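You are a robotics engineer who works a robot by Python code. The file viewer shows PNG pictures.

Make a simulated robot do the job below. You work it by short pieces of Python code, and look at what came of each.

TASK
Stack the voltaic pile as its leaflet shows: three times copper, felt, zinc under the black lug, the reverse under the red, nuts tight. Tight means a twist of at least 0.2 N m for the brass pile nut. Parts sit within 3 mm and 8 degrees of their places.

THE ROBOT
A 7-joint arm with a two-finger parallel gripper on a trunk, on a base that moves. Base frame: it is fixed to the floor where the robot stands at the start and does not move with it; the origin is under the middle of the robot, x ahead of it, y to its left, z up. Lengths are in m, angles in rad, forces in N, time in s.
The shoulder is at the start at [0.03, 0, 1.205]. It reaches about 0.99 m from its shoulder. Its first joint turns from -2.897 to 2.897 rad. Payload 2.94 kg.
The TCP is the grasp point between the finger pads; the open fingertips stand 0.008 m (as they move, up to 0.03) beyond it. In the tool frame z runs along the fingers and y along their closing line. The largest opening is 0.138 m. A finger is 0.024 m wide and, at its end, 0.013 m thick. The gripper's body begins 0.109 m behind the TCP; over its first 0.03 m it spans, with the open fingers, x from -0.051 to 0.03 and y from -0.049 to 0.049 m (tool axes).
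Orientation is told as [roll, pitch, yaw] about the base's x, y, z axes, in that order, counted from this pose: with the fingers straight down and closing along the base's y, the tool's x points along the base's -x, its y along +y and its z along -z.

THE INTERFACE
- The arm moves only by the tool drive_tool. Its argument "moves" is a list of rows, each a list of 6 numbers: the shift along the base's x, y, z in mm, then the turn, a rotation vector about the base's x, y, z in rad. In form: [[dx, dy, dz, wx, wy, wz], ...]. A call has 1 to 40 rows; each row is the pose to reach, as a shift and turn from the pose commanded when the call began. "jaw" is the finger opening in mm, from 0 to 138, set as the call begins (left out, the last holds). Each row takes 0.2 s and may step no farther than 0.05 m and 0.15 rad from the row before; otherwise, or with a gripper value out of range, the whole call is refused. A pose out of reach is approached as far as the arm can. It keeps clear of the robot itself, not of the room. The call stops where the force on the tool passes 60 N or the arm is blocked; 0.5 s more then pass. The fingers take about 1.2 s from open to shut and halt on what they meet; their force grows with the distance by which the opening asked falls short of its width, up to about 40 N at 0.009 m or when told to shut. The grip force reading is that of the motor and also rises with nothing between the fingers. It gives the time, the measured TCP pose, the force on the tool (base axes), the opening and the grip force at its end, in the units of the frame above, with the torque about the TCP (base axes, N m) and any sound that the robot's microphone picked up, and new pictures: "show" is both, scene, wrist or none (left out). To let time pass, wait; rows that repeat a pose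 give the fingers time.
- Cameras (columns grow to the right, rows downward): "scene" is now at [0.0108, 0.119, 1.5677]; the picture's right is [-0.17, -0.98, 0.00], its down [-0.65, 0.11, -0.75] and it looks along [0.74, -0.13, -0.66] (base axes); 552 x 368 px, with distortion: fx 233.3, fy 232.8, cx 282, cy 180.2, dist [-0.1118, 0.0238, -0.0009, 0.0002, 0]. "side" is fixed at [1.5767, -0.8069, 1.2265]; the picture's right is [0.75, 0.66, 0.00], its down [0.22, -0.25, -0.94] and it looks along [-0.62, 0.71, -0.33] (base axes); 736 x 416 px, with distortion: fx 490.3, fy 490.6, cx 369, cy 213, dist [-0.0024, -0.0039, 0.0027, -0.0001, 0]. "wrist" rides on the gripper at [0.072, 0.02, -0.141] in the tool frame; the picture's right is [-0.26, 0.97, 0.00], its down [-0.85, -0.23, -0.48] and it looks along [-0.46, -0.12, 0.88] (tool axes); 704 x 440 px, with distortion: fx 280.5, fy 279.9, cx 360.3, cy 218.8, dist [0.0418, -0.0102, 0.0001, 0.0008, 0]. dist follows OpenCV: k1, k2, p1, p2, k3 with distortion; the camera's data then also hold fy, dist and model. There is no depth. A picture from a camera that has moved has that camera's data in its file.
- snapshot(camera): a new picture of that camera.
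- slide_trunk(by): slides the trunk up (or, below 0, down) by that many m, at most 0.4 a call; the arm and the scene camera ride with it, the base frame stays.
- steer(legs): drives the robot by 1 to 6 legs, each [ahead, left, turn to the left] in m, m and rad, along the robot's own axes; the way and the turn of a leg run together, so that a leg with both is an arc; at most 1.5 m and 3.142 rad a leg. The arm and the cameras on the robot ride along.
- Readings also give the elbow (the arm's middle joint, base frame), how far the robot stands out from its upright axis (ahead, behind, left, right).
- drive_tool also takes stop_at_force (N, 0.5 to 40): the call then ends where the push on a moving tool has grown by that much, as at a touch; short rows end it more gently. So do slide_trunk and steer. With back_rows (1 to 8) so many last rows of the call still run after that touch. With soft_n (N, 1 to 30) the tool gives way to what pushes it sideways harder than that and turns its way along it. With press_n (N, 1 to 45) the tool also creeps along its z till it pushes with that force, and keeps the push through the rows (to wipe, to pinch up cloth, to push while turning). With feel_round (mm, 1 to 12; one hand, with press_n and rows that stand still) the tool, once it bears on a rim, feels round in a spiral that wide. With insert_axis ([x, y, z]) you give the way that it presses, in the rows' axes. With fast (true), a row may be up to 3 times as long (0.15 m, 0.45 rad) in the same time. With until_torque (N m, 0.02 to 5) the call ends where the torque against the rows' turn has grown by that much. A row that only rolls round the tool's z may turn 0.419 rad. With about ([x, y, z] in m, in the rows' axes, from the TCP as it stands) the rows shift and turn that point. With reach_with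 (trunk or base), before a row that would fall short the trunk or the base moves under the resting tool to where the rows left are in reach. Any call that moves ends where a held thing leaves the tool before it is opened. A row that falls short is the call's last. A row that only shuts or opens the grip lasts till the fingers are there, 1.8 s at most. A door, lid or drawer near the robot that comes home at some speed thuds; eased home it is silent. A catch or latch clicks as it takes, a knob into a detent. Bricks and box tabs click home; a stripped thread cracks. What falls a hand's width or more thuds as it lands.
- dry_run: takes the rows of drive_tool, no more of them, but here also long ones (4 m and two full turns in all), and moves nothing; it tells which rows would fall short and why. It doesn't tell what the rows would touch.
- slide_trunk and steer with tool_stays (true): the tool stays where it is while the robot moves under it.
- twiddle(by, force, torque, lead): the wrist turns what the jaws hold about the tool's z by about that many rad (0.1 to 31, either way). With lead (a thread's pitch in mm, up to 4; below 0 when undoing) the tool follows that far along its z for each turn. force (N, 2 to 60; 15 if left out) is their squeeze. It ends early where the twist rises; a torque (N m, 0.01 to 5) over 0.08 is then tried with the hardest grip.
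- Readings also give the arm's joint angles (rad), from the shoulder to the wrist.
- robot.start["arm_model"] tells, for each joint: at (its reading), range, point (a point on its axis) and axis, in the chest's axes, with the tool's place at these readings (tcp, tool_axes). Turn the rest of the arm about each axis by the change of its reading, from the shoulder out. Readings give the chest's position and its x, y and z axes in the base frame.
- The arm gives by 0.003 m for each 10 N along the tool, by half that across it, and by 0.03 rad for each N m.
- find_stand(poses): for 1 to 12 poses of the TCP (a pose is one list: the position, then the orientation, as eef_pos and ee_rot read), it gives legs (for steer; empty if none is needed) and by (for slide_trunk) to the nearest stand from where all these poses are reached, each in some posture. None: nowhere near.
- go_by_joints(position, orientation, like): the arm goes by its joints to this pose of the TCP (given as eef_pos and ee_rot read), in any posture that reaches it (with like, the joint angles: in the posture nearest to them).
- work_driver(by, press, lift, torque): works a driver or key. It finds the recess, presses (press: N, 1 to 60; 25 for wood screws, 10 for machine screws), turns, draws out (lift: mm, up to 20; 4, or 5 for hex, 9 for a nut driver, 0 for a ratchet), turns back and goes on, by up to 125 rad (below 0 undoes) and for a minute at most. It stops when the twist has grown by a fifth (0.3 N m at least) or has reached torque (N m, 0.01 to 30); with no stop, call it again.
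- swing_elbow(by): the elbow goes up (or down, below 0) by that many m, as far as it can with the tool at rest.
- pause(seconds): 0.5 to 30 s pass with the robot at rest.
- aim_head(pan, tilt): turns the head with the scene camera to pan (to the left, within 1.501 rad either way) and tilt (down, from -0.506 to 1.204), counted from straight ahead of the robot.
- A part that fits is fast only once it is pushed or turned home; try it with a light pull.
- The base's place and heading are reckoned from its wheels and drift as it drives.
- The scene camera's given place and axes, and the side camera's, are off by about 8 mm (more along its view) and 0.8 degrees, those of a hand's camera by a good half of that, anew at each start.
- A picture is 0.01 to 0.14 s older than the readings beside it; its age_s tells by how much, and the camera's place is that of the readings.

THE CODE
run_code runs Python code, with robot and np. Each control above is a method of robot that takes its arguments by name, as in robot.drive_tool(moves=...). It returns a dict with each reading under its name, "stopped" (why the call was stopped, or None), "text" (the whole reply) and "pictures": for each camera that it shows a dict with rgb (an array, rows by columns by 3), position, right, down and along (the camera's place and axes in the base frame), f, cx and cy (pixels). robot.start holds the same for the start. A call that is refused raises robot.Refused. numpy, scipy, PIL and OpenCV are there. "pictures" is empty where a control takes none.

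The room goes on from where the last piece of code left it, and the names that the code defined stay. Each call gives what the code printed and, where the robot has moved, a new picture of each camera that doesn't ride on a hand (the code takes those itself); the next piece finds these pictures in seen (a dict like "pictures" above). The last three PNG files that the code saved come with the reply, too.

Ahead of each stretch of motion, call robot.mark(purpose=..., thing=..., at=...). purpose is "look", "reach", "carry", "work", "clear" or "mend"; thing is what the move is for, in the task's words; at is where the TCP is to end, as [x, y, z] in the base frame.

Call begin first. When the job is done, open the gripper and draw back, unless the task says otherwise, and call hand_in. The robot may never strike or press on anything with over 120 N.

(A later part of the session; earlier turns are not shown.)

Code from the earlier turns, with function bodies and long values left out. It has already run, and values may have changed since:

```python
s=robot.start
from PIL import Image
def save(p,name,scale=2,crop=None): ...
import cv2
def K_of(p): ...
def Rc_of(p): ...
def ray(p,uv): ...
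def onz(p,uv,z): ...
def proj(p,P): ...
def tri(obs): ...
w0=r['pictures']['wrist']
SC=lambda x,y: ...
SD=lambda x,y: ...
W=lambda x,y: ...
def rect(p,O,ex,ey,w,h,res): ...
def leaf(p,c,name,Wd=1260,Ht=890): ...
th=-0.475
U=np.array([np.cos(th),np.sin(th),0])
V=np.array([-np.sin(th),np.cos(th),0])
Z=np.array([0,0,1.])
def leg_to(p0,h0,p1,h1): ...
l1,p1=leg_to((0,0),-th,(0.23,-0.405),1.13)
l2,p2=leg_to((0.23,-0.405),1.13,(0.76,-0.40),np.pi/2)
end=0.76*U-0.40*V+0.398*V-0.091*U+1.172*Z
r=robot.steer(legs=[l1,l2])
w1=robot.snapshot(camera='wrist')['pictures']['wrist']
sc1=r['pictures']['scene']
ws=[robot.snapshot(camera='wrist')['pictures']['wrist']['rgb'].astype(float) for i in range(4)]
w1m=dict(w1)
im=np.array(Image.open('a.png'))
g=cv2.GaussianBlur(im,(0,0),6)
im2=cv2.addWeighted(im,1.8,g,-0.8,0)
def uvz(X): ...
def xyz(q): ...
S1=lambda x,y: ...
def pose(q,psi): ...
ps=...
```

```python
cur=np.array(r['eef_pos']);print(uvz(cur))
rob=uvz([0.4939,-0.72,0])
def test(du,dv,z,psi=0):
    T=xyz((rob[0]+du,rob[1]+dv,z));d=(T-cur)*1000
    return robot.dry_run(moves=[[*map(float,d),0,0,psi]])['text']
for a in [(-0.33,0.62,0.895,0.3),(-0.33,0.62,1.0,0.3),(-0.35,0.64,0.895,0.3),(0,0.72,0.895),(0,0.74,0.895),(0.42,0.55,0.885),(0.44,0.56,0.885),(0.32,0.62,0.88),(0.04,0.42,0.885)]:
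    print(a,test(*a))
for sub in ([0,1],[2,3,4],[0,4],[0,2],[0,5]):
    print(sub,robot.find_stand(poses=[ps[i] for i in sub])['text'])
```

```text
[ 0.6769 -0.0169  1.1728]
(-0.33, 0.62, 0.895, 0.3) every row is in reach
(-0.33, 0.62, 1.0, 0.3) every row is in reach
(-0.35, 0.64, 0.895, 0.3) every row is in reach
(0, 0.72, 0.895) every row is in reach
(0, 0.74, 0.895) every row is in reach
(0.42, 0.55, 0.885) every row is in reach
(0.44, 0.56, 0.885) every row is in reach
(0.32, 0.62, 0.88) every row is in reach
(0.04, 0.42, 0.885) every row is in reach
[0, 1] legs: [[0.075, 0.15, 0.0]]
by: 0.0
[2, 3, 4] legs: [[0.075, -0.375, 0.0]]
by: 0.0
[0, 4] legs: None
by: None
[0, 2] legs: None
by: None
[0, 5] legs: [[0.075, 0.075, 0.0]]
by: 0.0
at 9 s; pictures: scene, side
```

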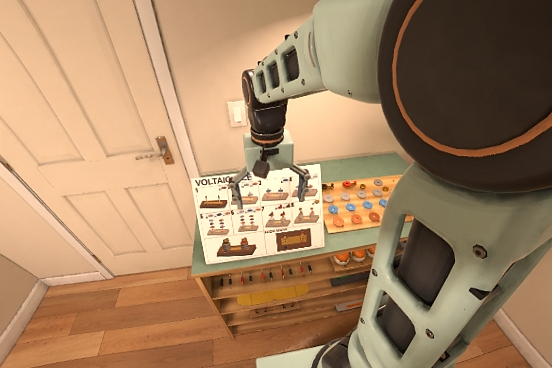

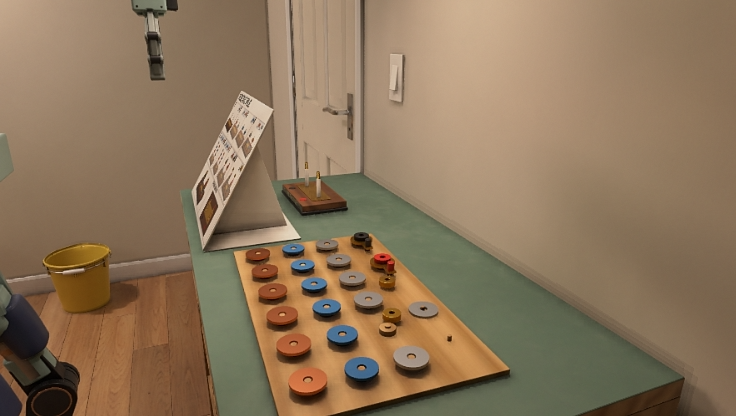

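```python
end=xyz((0.80,0.09,1.173))
robot.mark(purpose="reach",thing="stand between the pile's base and the tray of discs",at=[float(x) for x in end])
r=robot.steer(legs=[[0.107,-0.122,0.0]]);print(r['text'])
w2=robot.snapshot(camera='wrist')['pictures']['wrist'];sc2=r['pictures']['scene']
print(uvz(r['eef_pos']),uvz(r['chest position']))
save(w2,'c.png',2)
```

```text
t: 11.2
eef_pos: [0.7553, -0.2841, 1.1732]
ee_rot: [0.001, 0.001, 1.093]
wrist_force: [-0.2, 0.0, -0.5]
torque: [-0.01, 0.02, 0.03]
width: 0.1379
grip_force: 0.0
joint angles: [-0.44, 0.04, -0.204, 1.97, 0.009, 1.131, 0.232]
elbow: [0.6739, -0.6041, 1.561]
trunk travel left (down, up): [-0.425, 0.029]
robot x, y, heading: [0.6521, -0.6785, 1.094]
stands out: [0.45, 0.283, 0.283, 0.283]
chest position: [0.6525, -0.6807, 1.2043]
chest axes: [[0.4595, 0.8882, -0.0001], [-0.8882, 0.4595, 0.0002], [0.0003, 0.0, 1.0]]
head pan, tilt: [-0.175, 0.716]
[0.8016 0.0928 1.1732] [ 0.8916 -0.3069  1.2043]
at 11 s; pictures: scene, side, c.png
```

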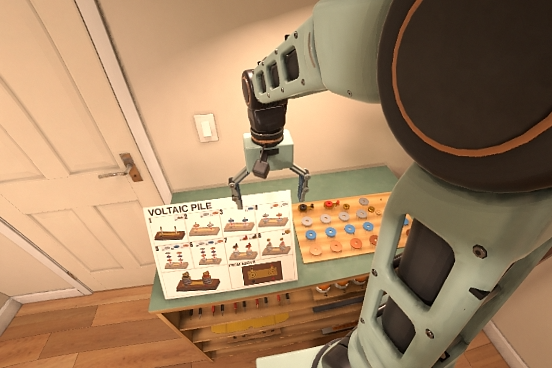

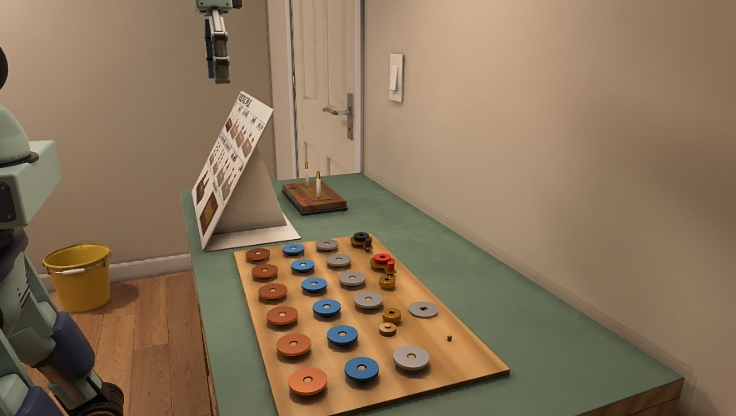

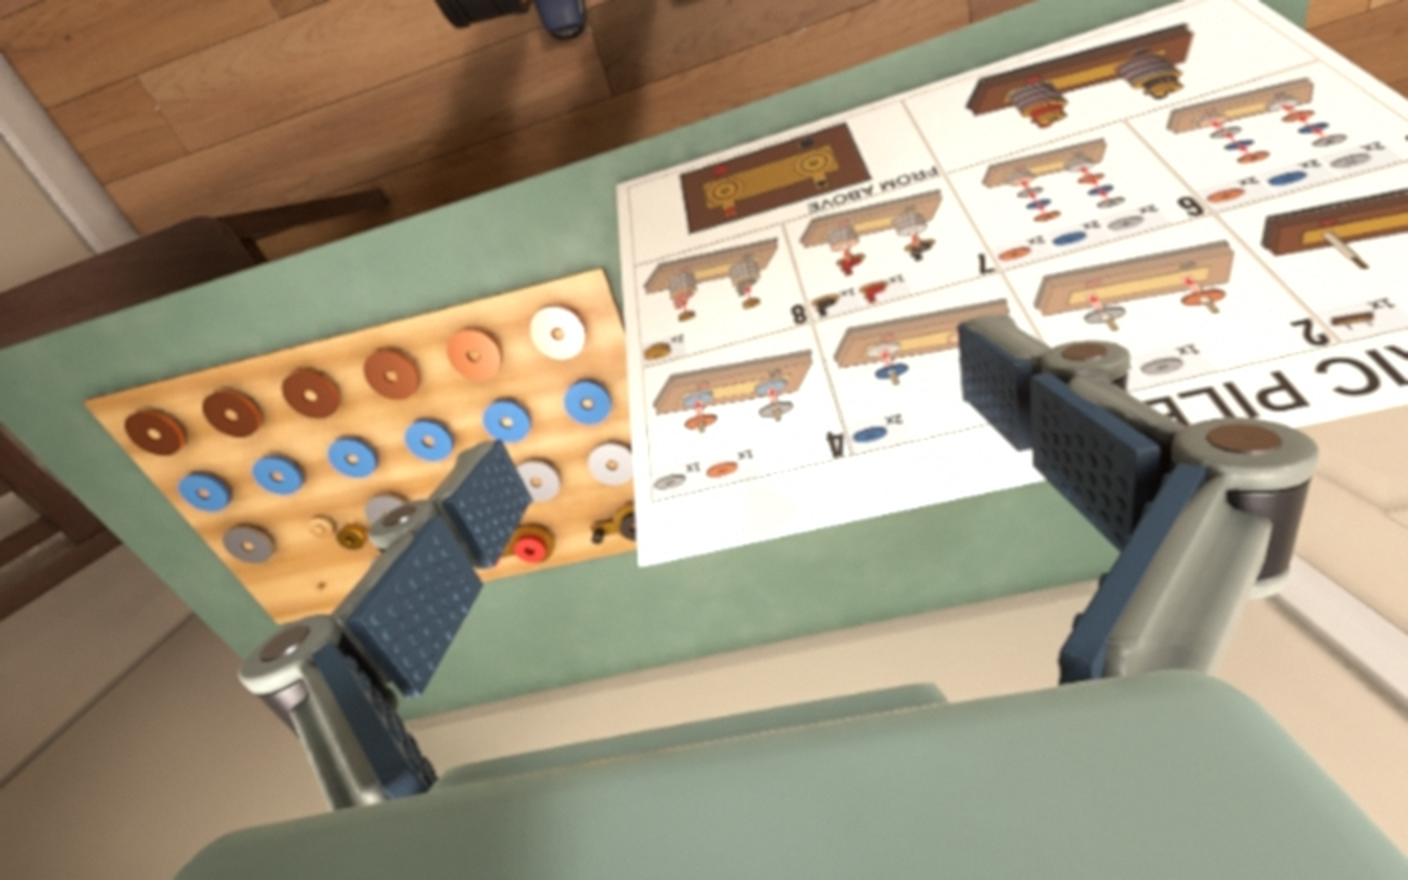

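```python
from scipy.spatial.transform import Rotation as Rot
R0=np.diag([-1.,1,-1])
def Rtool(rpy): return Rot.from_euler('xyz',rpy).as_matrix()@R0
def cam_in_tool(p,rd):
    Rt=Rtool(rd['ee_rot']);return Rt.T@(np.array(p['position'])-np.array(rd['eef_pos'])),Rc_of(p)@Rt
for p,rd in ((w2,r),(w0,s)):
    print(*cam_in_tool(p,rd))
c0,Rc0=cam_in_tool(w2,r)
def toolcam(c=None,R=None,rgb=None):
    c=c0 if c is None else c;R=Rc0 if R is None else R
    return dict(position=c,right=R[0],down=R[1],along=R[2],f=w0['f'],fy=w0['fy'],cx=w0['cx'],cy=w0['cy'],dist=w0['dist'],rgb=rgb)
def avgsnap(cam='wrist',n=3):
    ps=[robot.snapshot(camera=cam)['pictures'][cam] for i in range(n)]
    p=dict(ps[-1]);p['rgb']=np.round(np.mean([q['rgb'].astype(float) for q in ps],0)).astype(np.uint8);return p
w2=avgsnap()
def zoom(p,c,half,sc,marks=(),name=None,lines=()):
    rgb=p['rgb'] if isinstance(p,dict) else p
    hx,hy=(half,half) if np.isscalar(half) else half
    x0,y0=int(round(c[0]-hx)),int(round(c[1]-hy))
    im=np.array(Image.fromarray(rgb).crop((x0,y0,x0+2*hx,y0+2*hy)).resize((2*hx*sc,2*hy*sc),Image.BICUBIC))
    f=lambda m:(int(round((m[0]-x0+.5)*sc-.5)),int(round((m[1]-y0+.5)*sc-.5)))
    for m in marks: cv2.drawMarker(im,f(m),(255,0,255),cv2.MARKER_CROSS,8,1)
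    for L in lines:
        for m in L: cv2.circle(im,f(m),1,(0,255,0),-1)
    if name: Image.fromarray(im).save(name)
    return im,(x0,y0)
tips=[(sx*0.012,sy*0.069,0.008) for sx in (1,-1) for sy in (1,-1)]
uv=proj(toolcam(),tips);print(uv)
a,oa=zoom(w2,(245,245),45,9,uv);b,ob=zoom(w2,(500,190),45,9,uv);print(oa,ob)
Image.fromarray(np.hstack([a,b])).save('a.png')
Image.fromarray(rect(w2,xyz((0.85,0.40,0.862)),U,-V,0.6,0.42,0.0005)).save('b.png')
```

```text
[ 0.0731  0.0204 -0.1421] [[-0.2623  0.965   0.0015]
 [-0.8489 -0.23   -0.4759]
 [-0.4589 -0.1261  0.8795]]
[ 0.0728  0.0209 -0.1424] [[-0.2633  0.9647  0.0005]
 [-0.8475 -0.2311 -0.4778]
 [-0.4608 -0.1263  0.8785]]
[[476.5369 162.391 ]
 [245.0888 220.4231]
 [479.4567 201.0554]
 [261.8911 251.7514]]
(200, 200) (455, 145)
at 11 s; pictures: a.png, b.png
```

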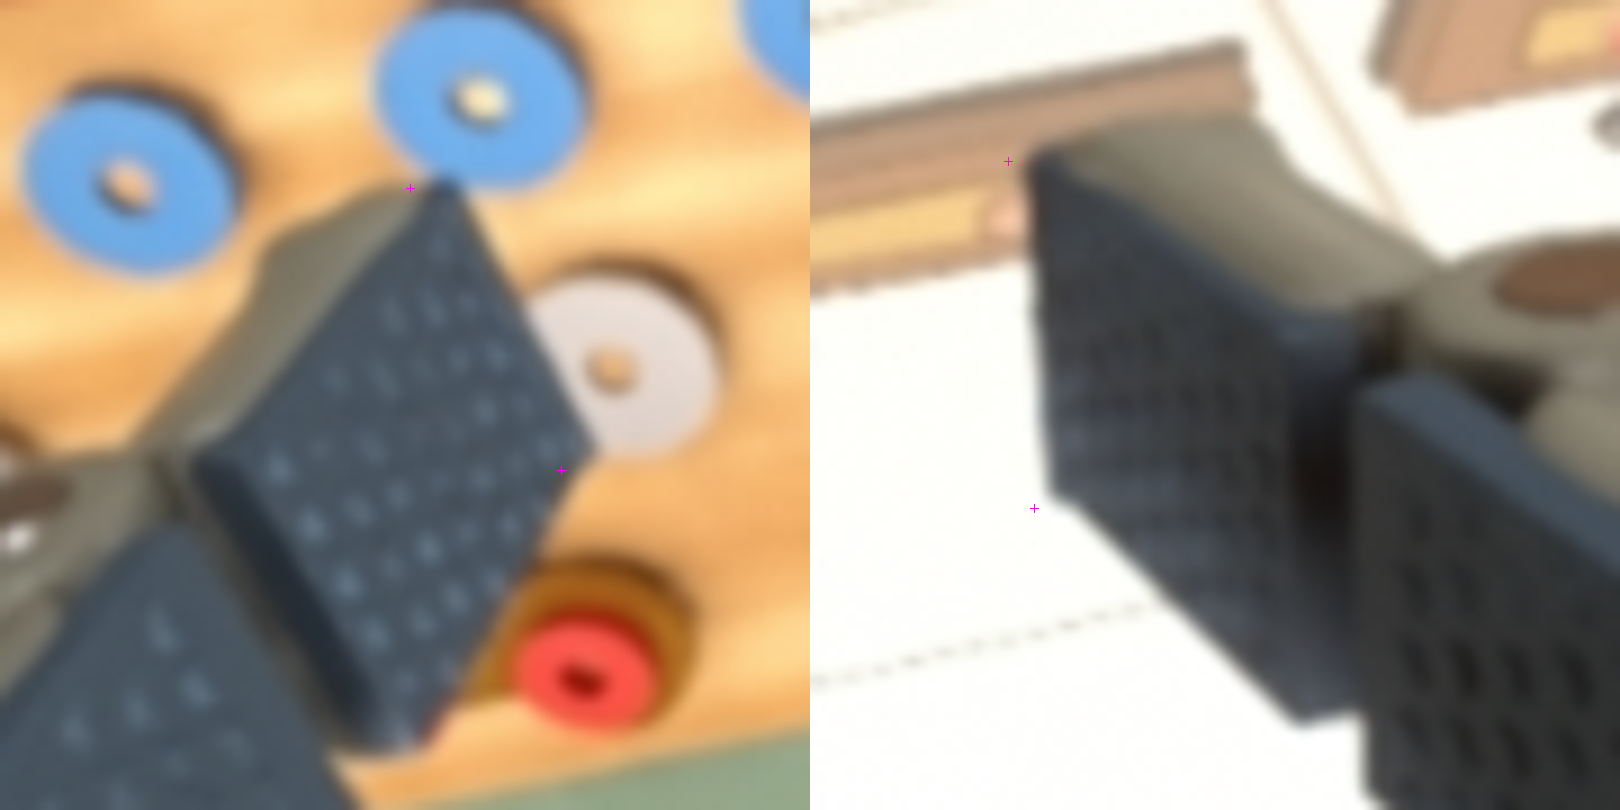

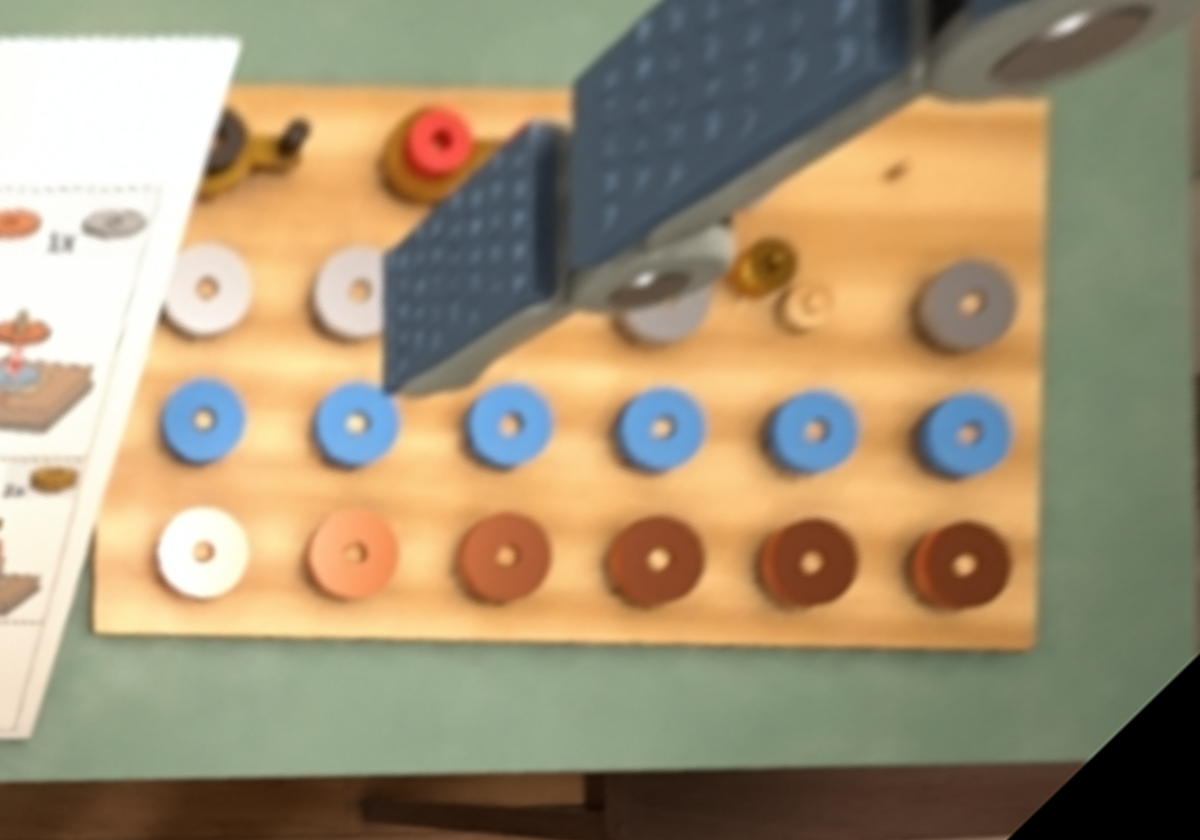

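```python
Rc_nom=Rc_of(w0)@np.array(s['arm_model']['tool_axes']).T
c_nom=np.array([0.0729,0.0206,-0.1422])
B=np.array([U,V,Z])  # base->counter
def tool_from_cam(p):
    Rt=Rc_of(p).T@Rc_nom;return np.array(p['position'])-Rt@c_nom,Rt
def Rpsi(psi): return Rot.from_euler('z',np.pi/2+th+psi).as_matrix()@R0
def q_of(P,Rt):
    rv=Rot.from_matrix(B@Rt@Rpsi(0).T@B.T).as_euler('zyx')
    return np.r_[uvz(P),rv[0]],rv[[2,1]]
print(q_of(*tool_from_cam(w2)))
cmd=q_of(*tool_from_cam(w2))[0]
LOG=[]
def path_rows(wps,vmax=0.20,acc=0.5,wmax=0.6,rad=0.04,start=None):
    P=[np.array(cmd if start is None else start,float)]+[np.array(w,float) for w in wps]
    wt=np.array([1,1,1,vmax/wmax])
    pts=[P[0]]
    for i in range(1,len(P)-1):
        a,b,c=P[i-1],P[i],P[i+1]
        la,lc=np.linalg.norm((b-a)[:3]),np.linalg.norm((c-b)[:3])
        rr=rad[i-1] if not np.isscalar(rad) else rad
        fa=min(rr/max(la,1e-9),1.0 if i==1 else .5);fc=min(rr/max(lc,1e-9),1.0 if i==len(P)-2 else .5)
        p0=b+(a-b)*fa;p2=b+(c-b)*fc
        for t in np.linspace(0,1,15): pts.append((1-t)**2*p0+2*t*(1-t)*b+t*t*p2)
    pts.append(P[-1]);pts=np.array(pts)
    dd=np.diff(pts,axis=0)*wt
    seg=np.maximum(np.linalg.norm(dd[:,:3],axis=1),np.abs(dd[:,3]))
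    S=np.r_[0,np.cumsum(seg+1e-12)];L=S[-1]
    ta=min(vmax/acc,np.sqrt(L/acc));vp=acc*ta;T=2*ta+(L-acc*ta*ta)/max(vp,1e-9)
    n=max(1,int(np.ceil(T/0.2)));ts=np.arange(1,n+1)*T/n
    ss=np.where(ts<ta,.5*acc*ts**2,np.where(ts>T-ta,L-.5*acc*(T-ts)**2,.5*acc*ta*ta+vp*(ts-ta)))
    return np.array([np.interp(ss,S,pts[:,k]) for k in range(4)]).T
def rows_of(Q):
    return [[*map(float,xyz(q[:3]-cmd[:3])*1000),0.,0.,float(q[3]-cmd[3])] for q in Q]
def look(n=2):
    global last
    p=avgsnap('wrist',n);p['P'],p['Rt']=tool_from_cam(p);p['q'],p['tilt']=q_of(p['P'],p['Rt']);last=p;return p
def brief(r):
    print('t',r['t'],'stop',r['stopped'],'pos',uvz(r['eef_pos']),'F',uvz(r['wrist_force']).round(1),'T',uvz(r['torque']).round(2),'w',r['width'],'g',r['grip_force'],'elbow',uvz(r['elbow']).round(3), [l for l in r['text'].split('\n') if any(k in l for k in ('sound','mean','short','felt','heard'))])
def drive(Q,quiet=False,**kw):
    global cmd,r
    r=robot.drive_tool(moves=rows_of(Q),**kw)
    LOG.append((np.array(Q[-1]),r['text']))
    cmd=np.array(Q[-1],float)
    if r['stopped']: print('STOPPED',r['text'])
    elif not quiet: brief(r)
    return r
def move(wps,vmax=0.20,acc=0.5,rad=0.04,wmax=0.6,hold=0,**kw):
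    Q=list(path_rows(wps,vmax=vmax,acc=acc,rad=rad,wmax=wmax));Q+= [Q[-1]]*hold
    return drive(Q,**kw)
def mark(purpose,thing,q): robot.mark(purpose=purpose,thing=thing,at=[float(x) for x in xyz(q)])
w2['P'],w2['Rt']=tool_from_cam(w2)
mark('reach','copper disc',(0.952,0.124,0.888))
move([(0.95,0.115,1.16,0),(0.956,0.124,1.06,0)],jaw=56,rad=0.07)
print(r['text'])
w3=look(3);print(cmd,w3['q'],w3['tilt'])
save(w3,'c.png',2)
```

```text
(array([ 0.802 ,  0.0924,  1.173 , -0.0018]), array([-0.0023, -0.0003]))
t 13.2 stop None pos [0.9568 0.1253 1.0596] F [-0.5  0.7 -0.4] T [-0.03 -0.   -0.01] w 0.0565 g 0.1 elbow [ 0.881 -0.144  1.542] []
t: 13.2
eef_pos: [0.9082, -0.3262, 1.0596]
ee_rot: [-0.002, 0.002, 1.095]
wrist_force: [-0.1, 0.8, -0.4]
torque: [-0.03, 0.01, -0.01]
width: 0.0565
grip_force: 0.1
joint angles: [-0.155, 0.278, -0.356, 2.051, 0.127, 0.838, -0.276]
elbow: [0.7179, -0.5312, 1.5419]
joints allow a turn about the tool's z of: [4.189, -2.967]
trunk travel left (down, up): [-0.425, 0.029]
robot x, y, heading: [0.6525, -0.6784, 1.094]
stands out: [0.483, 0.283, 0.283, 0.283]
chest position: [0.6526, -0.6807, 1.2043]
chest axes: [[0.4595, 0.8882, 0.0001], [-0.8882, 0.4595, 0.0], [-0.0001, -0.0001, 1.0]]
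head pan, tilt: [-0.175, 0.716]
[0.956 0.124 1.06  0.   ] [0.956  0.1245 1.0589 0.0022] [-0.0049 -0.0006]
at 13 s; pictures: scene, side, c.png
```

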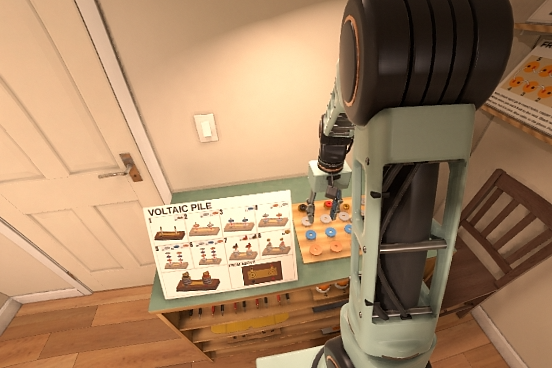

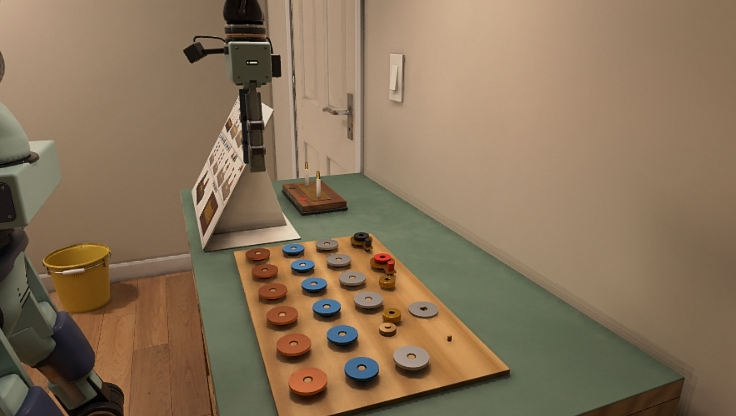

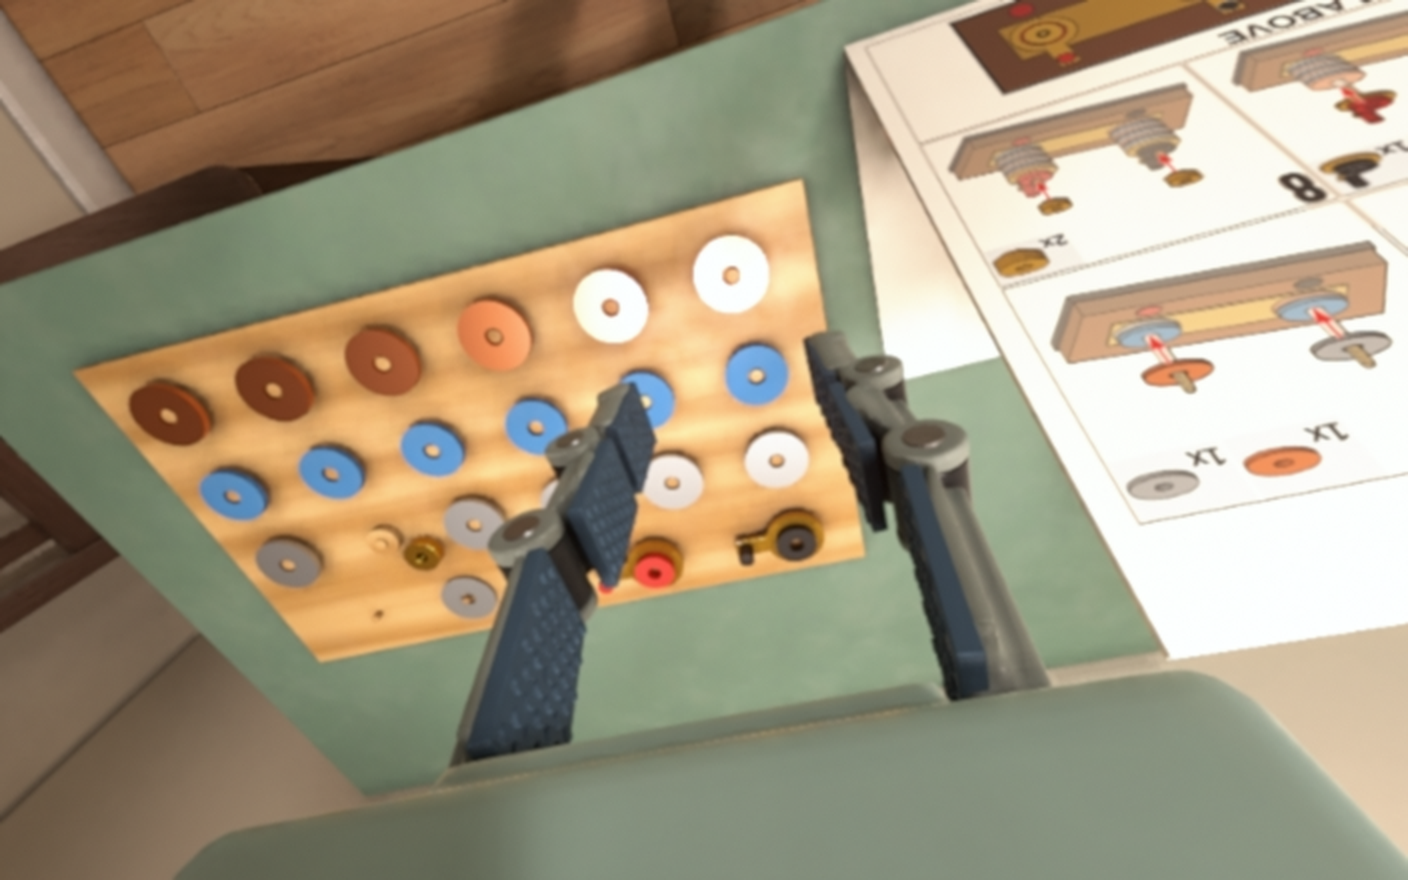

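```python
sd3=avgsnap('side',4)
Image.fromarray(rect(w3,xyz((0.85,0.40,0.862)),U,-V,0.6,0.42,0.0005)).save('b.png')
a,o=zoom(sd3,(235,90),(70,90),6);print(o)
Image.fromarray(a).save('a.png')
a,o=zoom(sd3,(370,310),(95,90),7);print(o)
Image.fromarray(a).save('c.png')
```

```text
(165, 0)
(275, 220)
at 13 s; pictures: b.png, a.png, c.png
```

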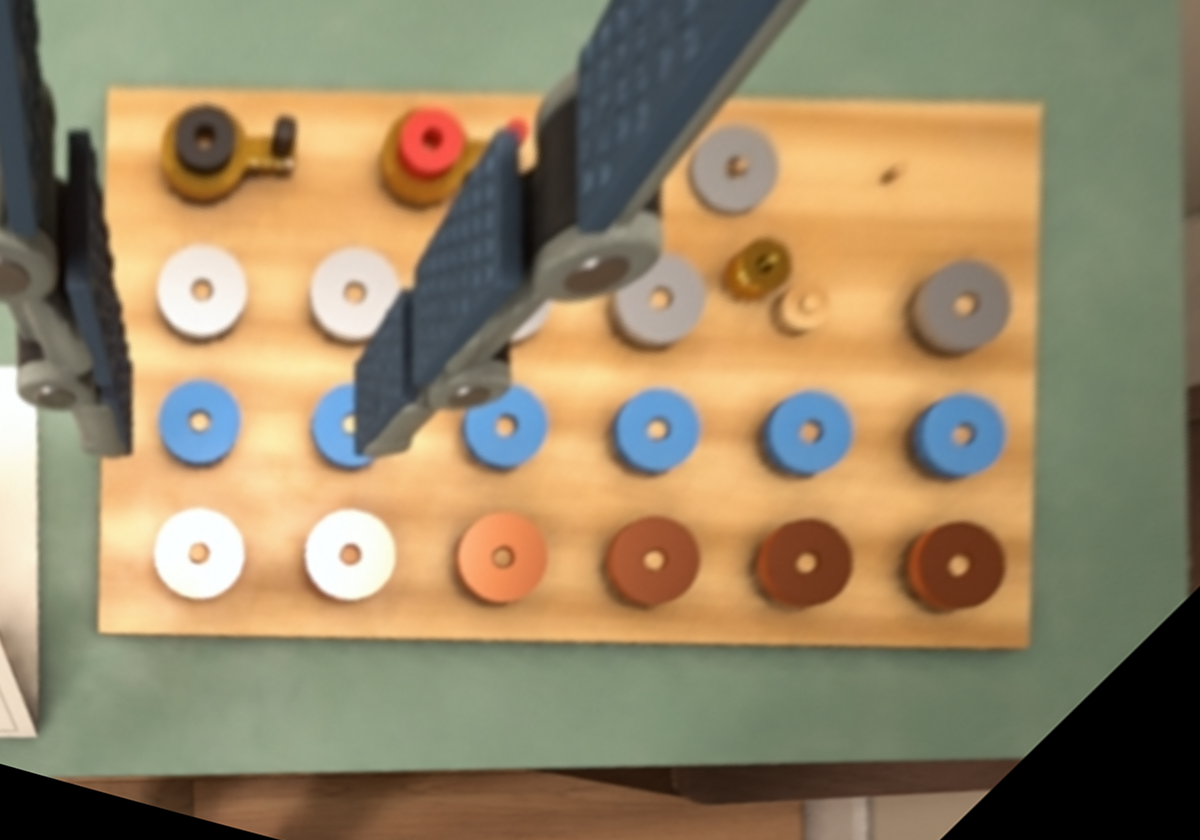

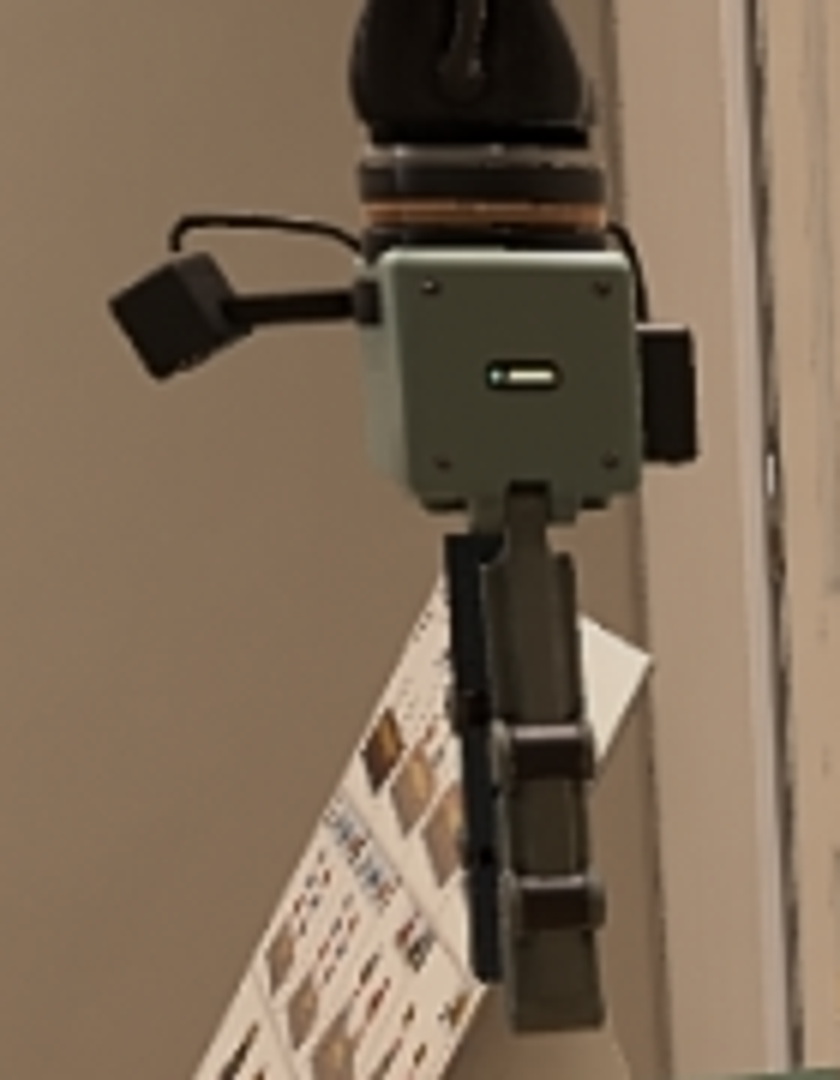

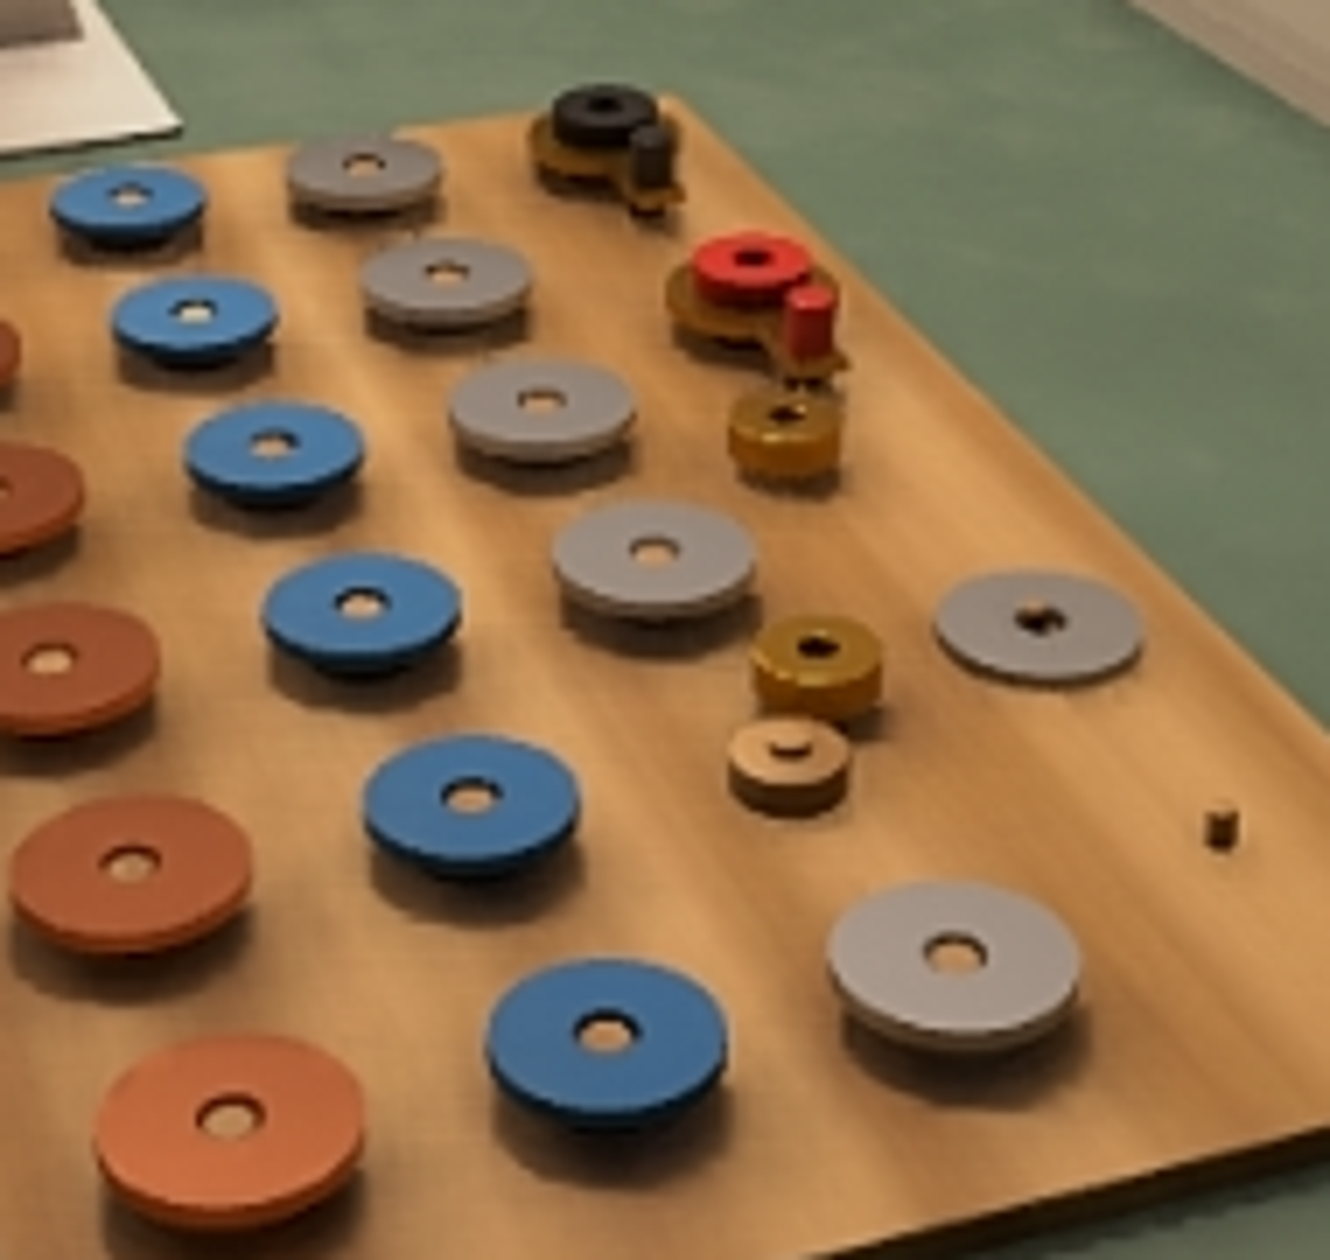

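```python
from scipy.optimize import least_squares
from scipy.ndimage import map_coordinates,gaussian_filter1d
def cam_c(p):  # camera in counter frame
    q=dict(p);q['position']=uvz(p['position'])
    for k in ('right','down','along'): q[k]=uvz(p[k])
    return q
def wcam(p,he,q=None,tilt=(0,0),dq=np.zeros(6)):
    # wrist camera in the counter frame from tool pose q and hand-eye correction he
    q=p['qe'] if q is None else q
    Rt=Rot.from_rotvec([tilt[0]+dq[3],tilt[1]+dq[4],dq[5]]).as_matrix()@B@Rpsi(q[3])
    Rc=Rc_nom@Rot.from_rotvec(he[3:6]).as_matrix().T@Rt.T
    return dict(position=np.array(q[:3])+dq[:3]+Rt@(c_nom+he[:3]),right=Rc[0],down=Rc[1],along=Rc[2],f=w0['f'],fy=w0['fy'],cx=w0['cx'],cy=w0['cy'],dist=w0['dist'],rgb=p['rgb'])
def undist(p,uv):
    n=cv2.undistortPointsIter(np.array(uv,float).reshape(-1,1,2),K_of(p),np.array(p['dist'],float),None,None,(3,50,1e-9))[:,0]
    return np.c_[n,np.ones(len(n))]
def back(p,n,z):
    d=n@np.array([p['right'],p['down'],p['along']]);o=np.array(p['position']);return o+d*((z-o[2])/d[:,2])[:,None]
def circ(C,rad,ang): return np.array(C)+rad*np.c_[np.cos(ang),np.sin(ang),0*ang]
def edges(p,C,rad,ang,search=3.0,thr=6,sign=None):
    a=proj(p,circ(C,rad,ang));t=proj(p,circ(C,rad,ang+0.01))-a;o=proj(p,circ(C,rad*1.05,ang))-a
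    n=np.c_[t[:,1],-t[:,0]];n/=np.linalg.norm(n,axis=1)[:,None];n*=np.sign((n*o).sum(1))[:,None]
    ss=np.arange(-search-1,search+1.01,0.2)
    X=a[:,None,:]+ss[None,:,None]*n[:,None,:]
    img=p['rgb'].astype(float)
    x0,y0=max(0,int(X[...,0].min())-5),max(0,int(X[...,1].min())-5)
    sub=img[y0:int(X[...,1].max())+6,x0:int(X[...,0].max())+6]
    prof=np.stack([map_coordinates(sub[...,c],[X[...,1]-y0,X[...,0]-x0],order=3,mode='nearest') for c in range(3)],-1)
    gr=gaussian_filter1d(prof,2.0,axis=1,order=1)/0.2
    g=np.linalg.norm(gr,axis=2) if sign is None else gr@np.array(sign,float)
    out=[];idx=[]
    for i in range(len(ang)):
        k=5+np.argmax(g[i,5:-5])
        if k<=5 or k>=len(ss)-6 or g[i,k]<thr: continue
        y0_,y1,y2=g[i,k-1:k+2];d=0.5*(y0_-y2)/(y0_-2*y1+y2-1e-9)
        out.append(a[i]+(ss[k]+d*0.2)*n[i]);idx.append(i)
    return np.array(out).reshape(-1,2),np.array(idx,int)
def silres(p,n,C,rad,t):
    X=back(p,n,C[2]);d=X[:,:2]-C[:2];rt=np.linalg.norm(d,axis=1)-rad
    if t==0: return rt
    near=(d@(np.array(p['position'])[:2]-C[:2]))>0
    Xb=back(p,n,C[2]-t);rb=np.linalg.norm(Xb[:,:2]-C[:2],axis=1)-rad
    return np.where(near&(np.abs(rb)<np.abs(rt)),rb,rt)
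def fitdisc(p,C,rad,t=0.004,search=(6,3,2.5),fitr=True,mask=None):
    C=np.array(C,float);ang=np.linspace(0,2*np.pi,72,endpoint=False)
    if mask is not None: ang=ang[mask(ang)]
    r0=rad
    for sr in search:
        e,i=edges(p,C,rad,ang,sr);n=undist(p,e)
        if len(e)<10: return None
        f=lambda x:np.r_[silres(p,n,np.array([x[0],x[1],C[2]]),x[2],t)*1000,(x[2]-r0)*1000*(0.3 if fitr else 30)]
        so=least_squares(f,[C[0],C[1],rad],loss='cauchy',f_scale=0.25,x_scale=0.001)
        C[:2]=so.x[:2];rad=so.x[2]
    res=f(so.x)[:-1];ok=np.abs(res)<0.5
    return dict(C=C,r=rad,e=e[ok],n=n[ok],frac=ok.sum()/len(ang),rms=np.sqrt((res[ok]**2).mean()))
w2['qe']=np.array([0.8018,0.0926,1.173,-0.001]);w3['qe']=np.array([0.956,0.1243,1.0596,0.0005])
D={}
for row,nm,v0 in ((0,'cu',0.1235),(1,'fe',0.189),(2,'zn',0.255)):
    for i in range(6):
        if nm=='zn' and i==4: continue
        D[nm+str(i+1)]=np.array([0.9495+0.0005*row+i*0.0762,v0-i*0.0013,0.862])
RAD={'cu':0.022,'fe':0.020,'zn':0.022}
he=np.zeros(6)
FITS={}
for nm,p in (('w2',w2),('w3',w3)):
    c=wcam(p,he)
    for k,C in D.items():
        f=fitdisc(c,C,RAD[k[:2]])
        if f: print(nm,k,f['C'],round(f['r'],5),round(f['frac'],2),round(f['rms'],2));FITS[nm,k]=f
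```

```text
w2 cu1 [0.9518 0.1255 0.862 ] 0.02187 0.86 0.21
w2 cu2 [1.0278 0.1249 0.862 ] 0.02123 0.61 0.17
w2 cu3 [1.1007 0.1226 0.862 ] 0.02434 0.5 0.25
w2 cu4 [1.1774 0.121  0.862 ] 0.02422 0.43 0.25
w2 cu5 [1.2566 0.1206 0.862 ] 0.02168 0.85 0.18
w2 cu6 [1.3332 0.1192 0.862 ] 0.02166 0.81 0.19
w2 fe1 [0.9516 0.1914 0.862 ] 0.02035 0.94 0.19
w2 fe2 [1.0286 0.1897 0.862 ] 0.02035 0.89 0.15
w2 fe3 [1.1065 0.19   0.862 ] 0.01941 0.78 0.23
w2 fe4 [1.1813 0.1873 0.862 ] 0.02047 0.97 0.25
w2 fe5 [1.2578 0.1858 0.862 ] 0.02056 0.89 0.23
w2 fe6 [1.3343 0.1844 0.862 ] 0.02076 0.82 0.22
w2 zn1 [0.9537 0.258  0.862 ] 0.02161 0.68 0.23
w2 zn2 [1.0293 0.2556 0.862 ] 0.02224 0.44 0.26
w2 zn3 [1.1072 0.2543 0.862 ] 0.02361 0.22 0.2
w2 zn4 [1.1808 0.26   0.862 ] 0.02826 0.25 0.22
w2 zn6 [1.3313 0.2471 0.862 ] 0.02284 0.51 0.23
w3 cu1 [0.9494 0.1245 0.862 ] 0.02257 1.0 0.13
w3 cu2 [1.025  0.1237 0.862 ] 0.02255 1.0 0.12
w3 cu3 [1.1016 0.1221 0.862 ] 0.02217 0.99 0.17
w3 cu4 [1.1779 0.1208 0.862 ] 0.02211 0.86 0.16
w3 cu5 [1.2546 0.1194 0.862 ] 0.02185 0.88 0.15
w3 cu6 [1.3311 0.1179 0.862 ] 0.02181 0.79 0.17
w3 fe1 [0.9497 0.1908 0.862 ] 0.02051 1.0 0.12
w3 fe2 [1.0269 0.189  0.862 ] 0.02057 0.61 0.16
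w3 fe3 [1.1035 0.1886 0.862 ] 0.02054 0.78 0.16
w3 fe4 [1.1797 0.1862 0.862 ] 0.02053 0.97 0.18
w3 fe5 [1.2562 0.1849 0.862 ] 0.02061 0.97 0.19
w3 fe6 [1.3327 0.1834 0.862 ] 0.02055 0.97 0.19
w3 zn1 [0.9511 0.2567 0.862 ] 0.0226 0.93 0.23
w3 zn2 [1.0283 0.2561 0.862 ] 0.02181 0.76 0.2
w3 zn3 [1.1023 0.2478 0.862 ] 0.01789 0.22 0.19
w3 zn4 [1.1813 0.2527 0.862 ] 0.02264 0.57 0.25
w3 zn6 [1.3318 0.2476 0.862 ] 0.02492 0.44 0.28
at 13 s; pictures: none, as the robot has not moved
```

```python
VIEWS={'w2':w2,'w3':w3}
OBS={k:f for k,f in FITS.items() if f['frac']>0.75 and k not in (('w2','fe3'),)}
TIP_OPEN=np.array([(455+(1030-810)/9-.5,145+160/9-.5),(200+448/9-.5,200+168/9-.5),(455+(1050-810)/9-.5,145+495/9-.5),(200+600/9-.5,200+445/9-.5)])
def tcam(he,rgb=None): return toolcam(c_nom+he[:3],Rc_nom@Rot.from_rotvec(he[3:6]).as_matrix().T,rgb)
def bundle(extra=None):
    vs=sorted({k[0] for k in OBS});ds=sorted({k[1] for k in OBS})
    x0=np.r_[he,np.zeros(6*len(vs)),np.concatenate([D[k][:2] for k in ds]),0.862,0,0.022,0.020,0.004,0.0002,0.012]
    def f(x,show=False):
        h=x[:6];dq=x[6:6+6*len(vs)].reshape(-1,6);xy=x[6+6*len(vs):-7].reshape(-1,2);z,dzf,r1,r2,t,bias,hw=x[-7:]
        out=[h[:3]/0.004,h[3:]/0.008,(dq/np.array([.0004,.0004,.0004,.0015,.0015,.0015])).ravel(),[dzf/0.001,(t-.004)/0.001,bias/0.001,(hw-0.0115)/0.0005]]
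        cams={v:wcam(VIEWS[v],h,dq=dq[i]) for i,v in enumerate(vs)}
        for (v,k),o in OBS.items():
            fe=k[:2]=='fe';C=np.r_[xy[ds.index(k)],z+(dzf if fe else 0)]
            dist=np.linalg.norm(C-cams[v]['position'])
            e=silres(cams[v],o['n'],C,(r2 if fe else r1)+bias*dist/0.35,t)/dist*280
            out.append(e/0.7)
            if show: print(v,k,round(e.mean(),2),round(e.std(),2),end=' | ')
        tp=[(sx*hw,sy*0.069,0.008) for sx in (1,-1) for sy in (1,-1)]
        et=(proj(tcam(h),tp)-TIP_OPEN).ravel();out.append(et/0.8)
        if show: print('\ntips',et)
        return np.concatenate(out)
    so=least_squares(f,x0,x_scale=0.001,loss='soft_l1',f_scale=2);x=so.x;f(x,True)
    sd=np.sqrt(np.diag(np.linalg.inv(so.jac.T@so.jac)))
    print('he',x[:6],'sd',sd[:6]);print('z,dzf,r1,r2,t,bias,hw',x[-7:],sd[-7:]);print('dq',x[6:6+6*len(vs)].reshape(-1,6))
    xy=x[6+6*len(vs):-7].reshape(-1,2)
    for k,c in zip(ds,xy): D[k]=np.r_[c,x[-7]]
    return x[:6]
he=bundle();print(D)
```

```text
w2 cu1 -0.02 0.15 | w2 cu5 -0.07 0.11 | w2 cu6 -0.05 0.13 | w2 fe1 -0.07 0.1 | w2 fe2 -0.05 0.08 | w2 fe4 0.02 0.11 | w2 fe5 0.08 0.11 | w2 fe6 0.15 0.09 | w3 cu1 0.11 0.15 | w3 cu2 0.01 0.15 | w3 cu3 -0.07 0.11 | w3 cu4 -0.05 0.13 | w3 cu5 -0.09 0.1 | w3 cu6 -0.11 0.12 | w3 fe1 -0.08 0.1 | w3 fe3 -0.03 0.1 | w3 fe4 -0.02 0.11 | w3 fe5 0.05 0.11 | w3 fe6 0.05 0.1 | w3 zn1 0.09 0.13 | w3 zn2 0.13 0.23 | 
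tips [-0.2352 -0.3001  0.5887  0.3019  0.2129 -0.0395 -0.6508  0.1504]
he [-0.0011 -0.0026 -0.0031  0.0007  0.0137 -0.0054] sd [0.0007 0.0006 0.0006 0.0024 0.0038 0.0031]
z,dzf,r1,r2,t,bias,hw [ 0.8684 -0.0007  0.0222  0.0205  0.0034 -0.0002  0.0117] [0.0016 0.0008 0.0002 0.0002 0.0003 0.0001 0.0002]
dq [[-0.     -0.     -0.      0.0003  0.0007 -0.0005]
 [ 0.      0.      0.     -0.0008 -0.0006  0.0004]]
{'cu1': array([0.9518, 0.1202, 0.8684]), 'cu2': array([1.0268, 0.1199, 0.8684]), 'cu3': array([1.1022, 0.1186, 0.8684]), 'cu4': array([1.1777, 0.1177, 0.8684]), 'cu5': array([1.2535, 0.1167, 0.8684]), 'cu6': array([1.3293, 0.1157, 0.8684]), 'fe1': array([0.9516, 0.1854, 0.8684]), 'fe2': array([1.0278, 0.1842, 0.8684]), 'fe3': array([1.1035, 0.1843, 0.8684]), 'fe4': array([1.1789, 0.1824, 0.8684]), 'fe5': array([1.2546, 0.1815, 0.8684]), 'fe6': array([1.3303, 0.1805, 0.8684]), 'zn1': array([0.9526, 0.2495, 0.8684]), 'zn2': array([1.0281, 0.2484, 0.8684]), 'zn3': array([1.1029, 0.2524, 0.862 ]), 'zn4': array([1.1791, 0.2511, 0.862 ]), 'zn6': array([1.3315, 0.2485, 0.862 ])}
at 13 s; pictures: none, as the robot has not moved
```

```python
move([(0.9518,0.1202,0.925,0)],vmax=0.15)
w4=look(3);w4['qe']=(cmd+w4['q'])/2;print(cmd,w4['q'],w4['tilt'],r['ee_rot'])
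VIEWS['w4']=w4
c=wcam(w4,he)
for k,C in D.items():
    uv=proj(c,C)[0]
    if not(20<uv[0]<690 and 20<uv[1]<330): continue
    f=fitdisc(c,np.r_[C[:2],0.8684],RAD[k[:2]])
    if f:
        print(k,f['C'],f['C']-C,round(f['r'],5),round(f['frac'],2),round(f['rms'],2));FITS['w4',k]=f
tc=tcam(he,w4['rgb'])
L=[proj(tc,[(sx*0.0117,sy*0.028,z) for z in np.arange(0.0,0.0301,0.002)]) for sx in (1,-1) for sy in (1,-1)]
a,o=zoom(w4,(365,200),(80,55),10,lines=L,name='a.png');print(o)
save(w4,'c.png',2)
```

```text
t 15.0 stop None pos [0.9519 0.1198 0.9233] F [-0.1 -0.4 -0.6] T [ 0.04 -0.03 -0.03] w 0.0565 g 0.0 elbow [ 0.888 -0.057  1.489] []
[0.9518 0.1202 0.925  0.    ] [0.9515 0.1203 0.9238 0.0006] [-0.0064 -0.0017] [-0.002, 0.002, 1.095]
cu1 [0.9517 0.1215 0.8684] [-0.0001  0.0014  0.    ] 0.02192 0.88 0.16
cu2 [1.0262 0.1213 0.8684] [-0.0006  0.0013  0.    ] 0.02206 0.76 0.14
cu3 [1.1018 0.1203 0.8684] [-0.0004  0.0017  0.    ] 0.02177 0.83 0.11
cu4 [1.1774 0.1192 0.8684] [-0.0003  0.0014  0.    ] 0.02156 0.92 0.13
cu5 [1.2528 0.1183 0.8684] [-0.0007  0.0016  0.    ] 0.02145 0.68 0.13
fe1 [0.9516 0.1865 0.8684] [-0.0001  0.001   0.    ] 0.02031 1.0 0.13
fe2 [1.0267 0.1856 0.8684] [-0.0011  0.0014  0.    ] 0.01956 0.38 0.18
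fe3 [1.1028 0.1851 0.8684] [-0.0008  0.0009  0.    ] 0.02022 1.0 0.12
fe4 [1.1777 0.1834 0.8684] [-0.0011  0.001   0.    ] 0.0202 1.0 0.13
fe5 [1.2531 0.1824 0.8684] [-0.0015  0.0009  0.    ] 0.02017 0.99 0.12
zn1 [0.9524 0.2525 0.8684] [-0.0002  0.0031  0.    ] 0.02088 0.57 0.25
zn2 [1.0277 0.25   0.8684] [-0.0004  0.0016  0.    ] 0.02182 0.89 0.16
zn3 [1.1028 0.2489 0.8684] [-0.0001 -0.0035  0.0064] 0.02197 0.35 0.17
(285, 145)
at 15 s; pictures: scene, side, a.png, c.png
```

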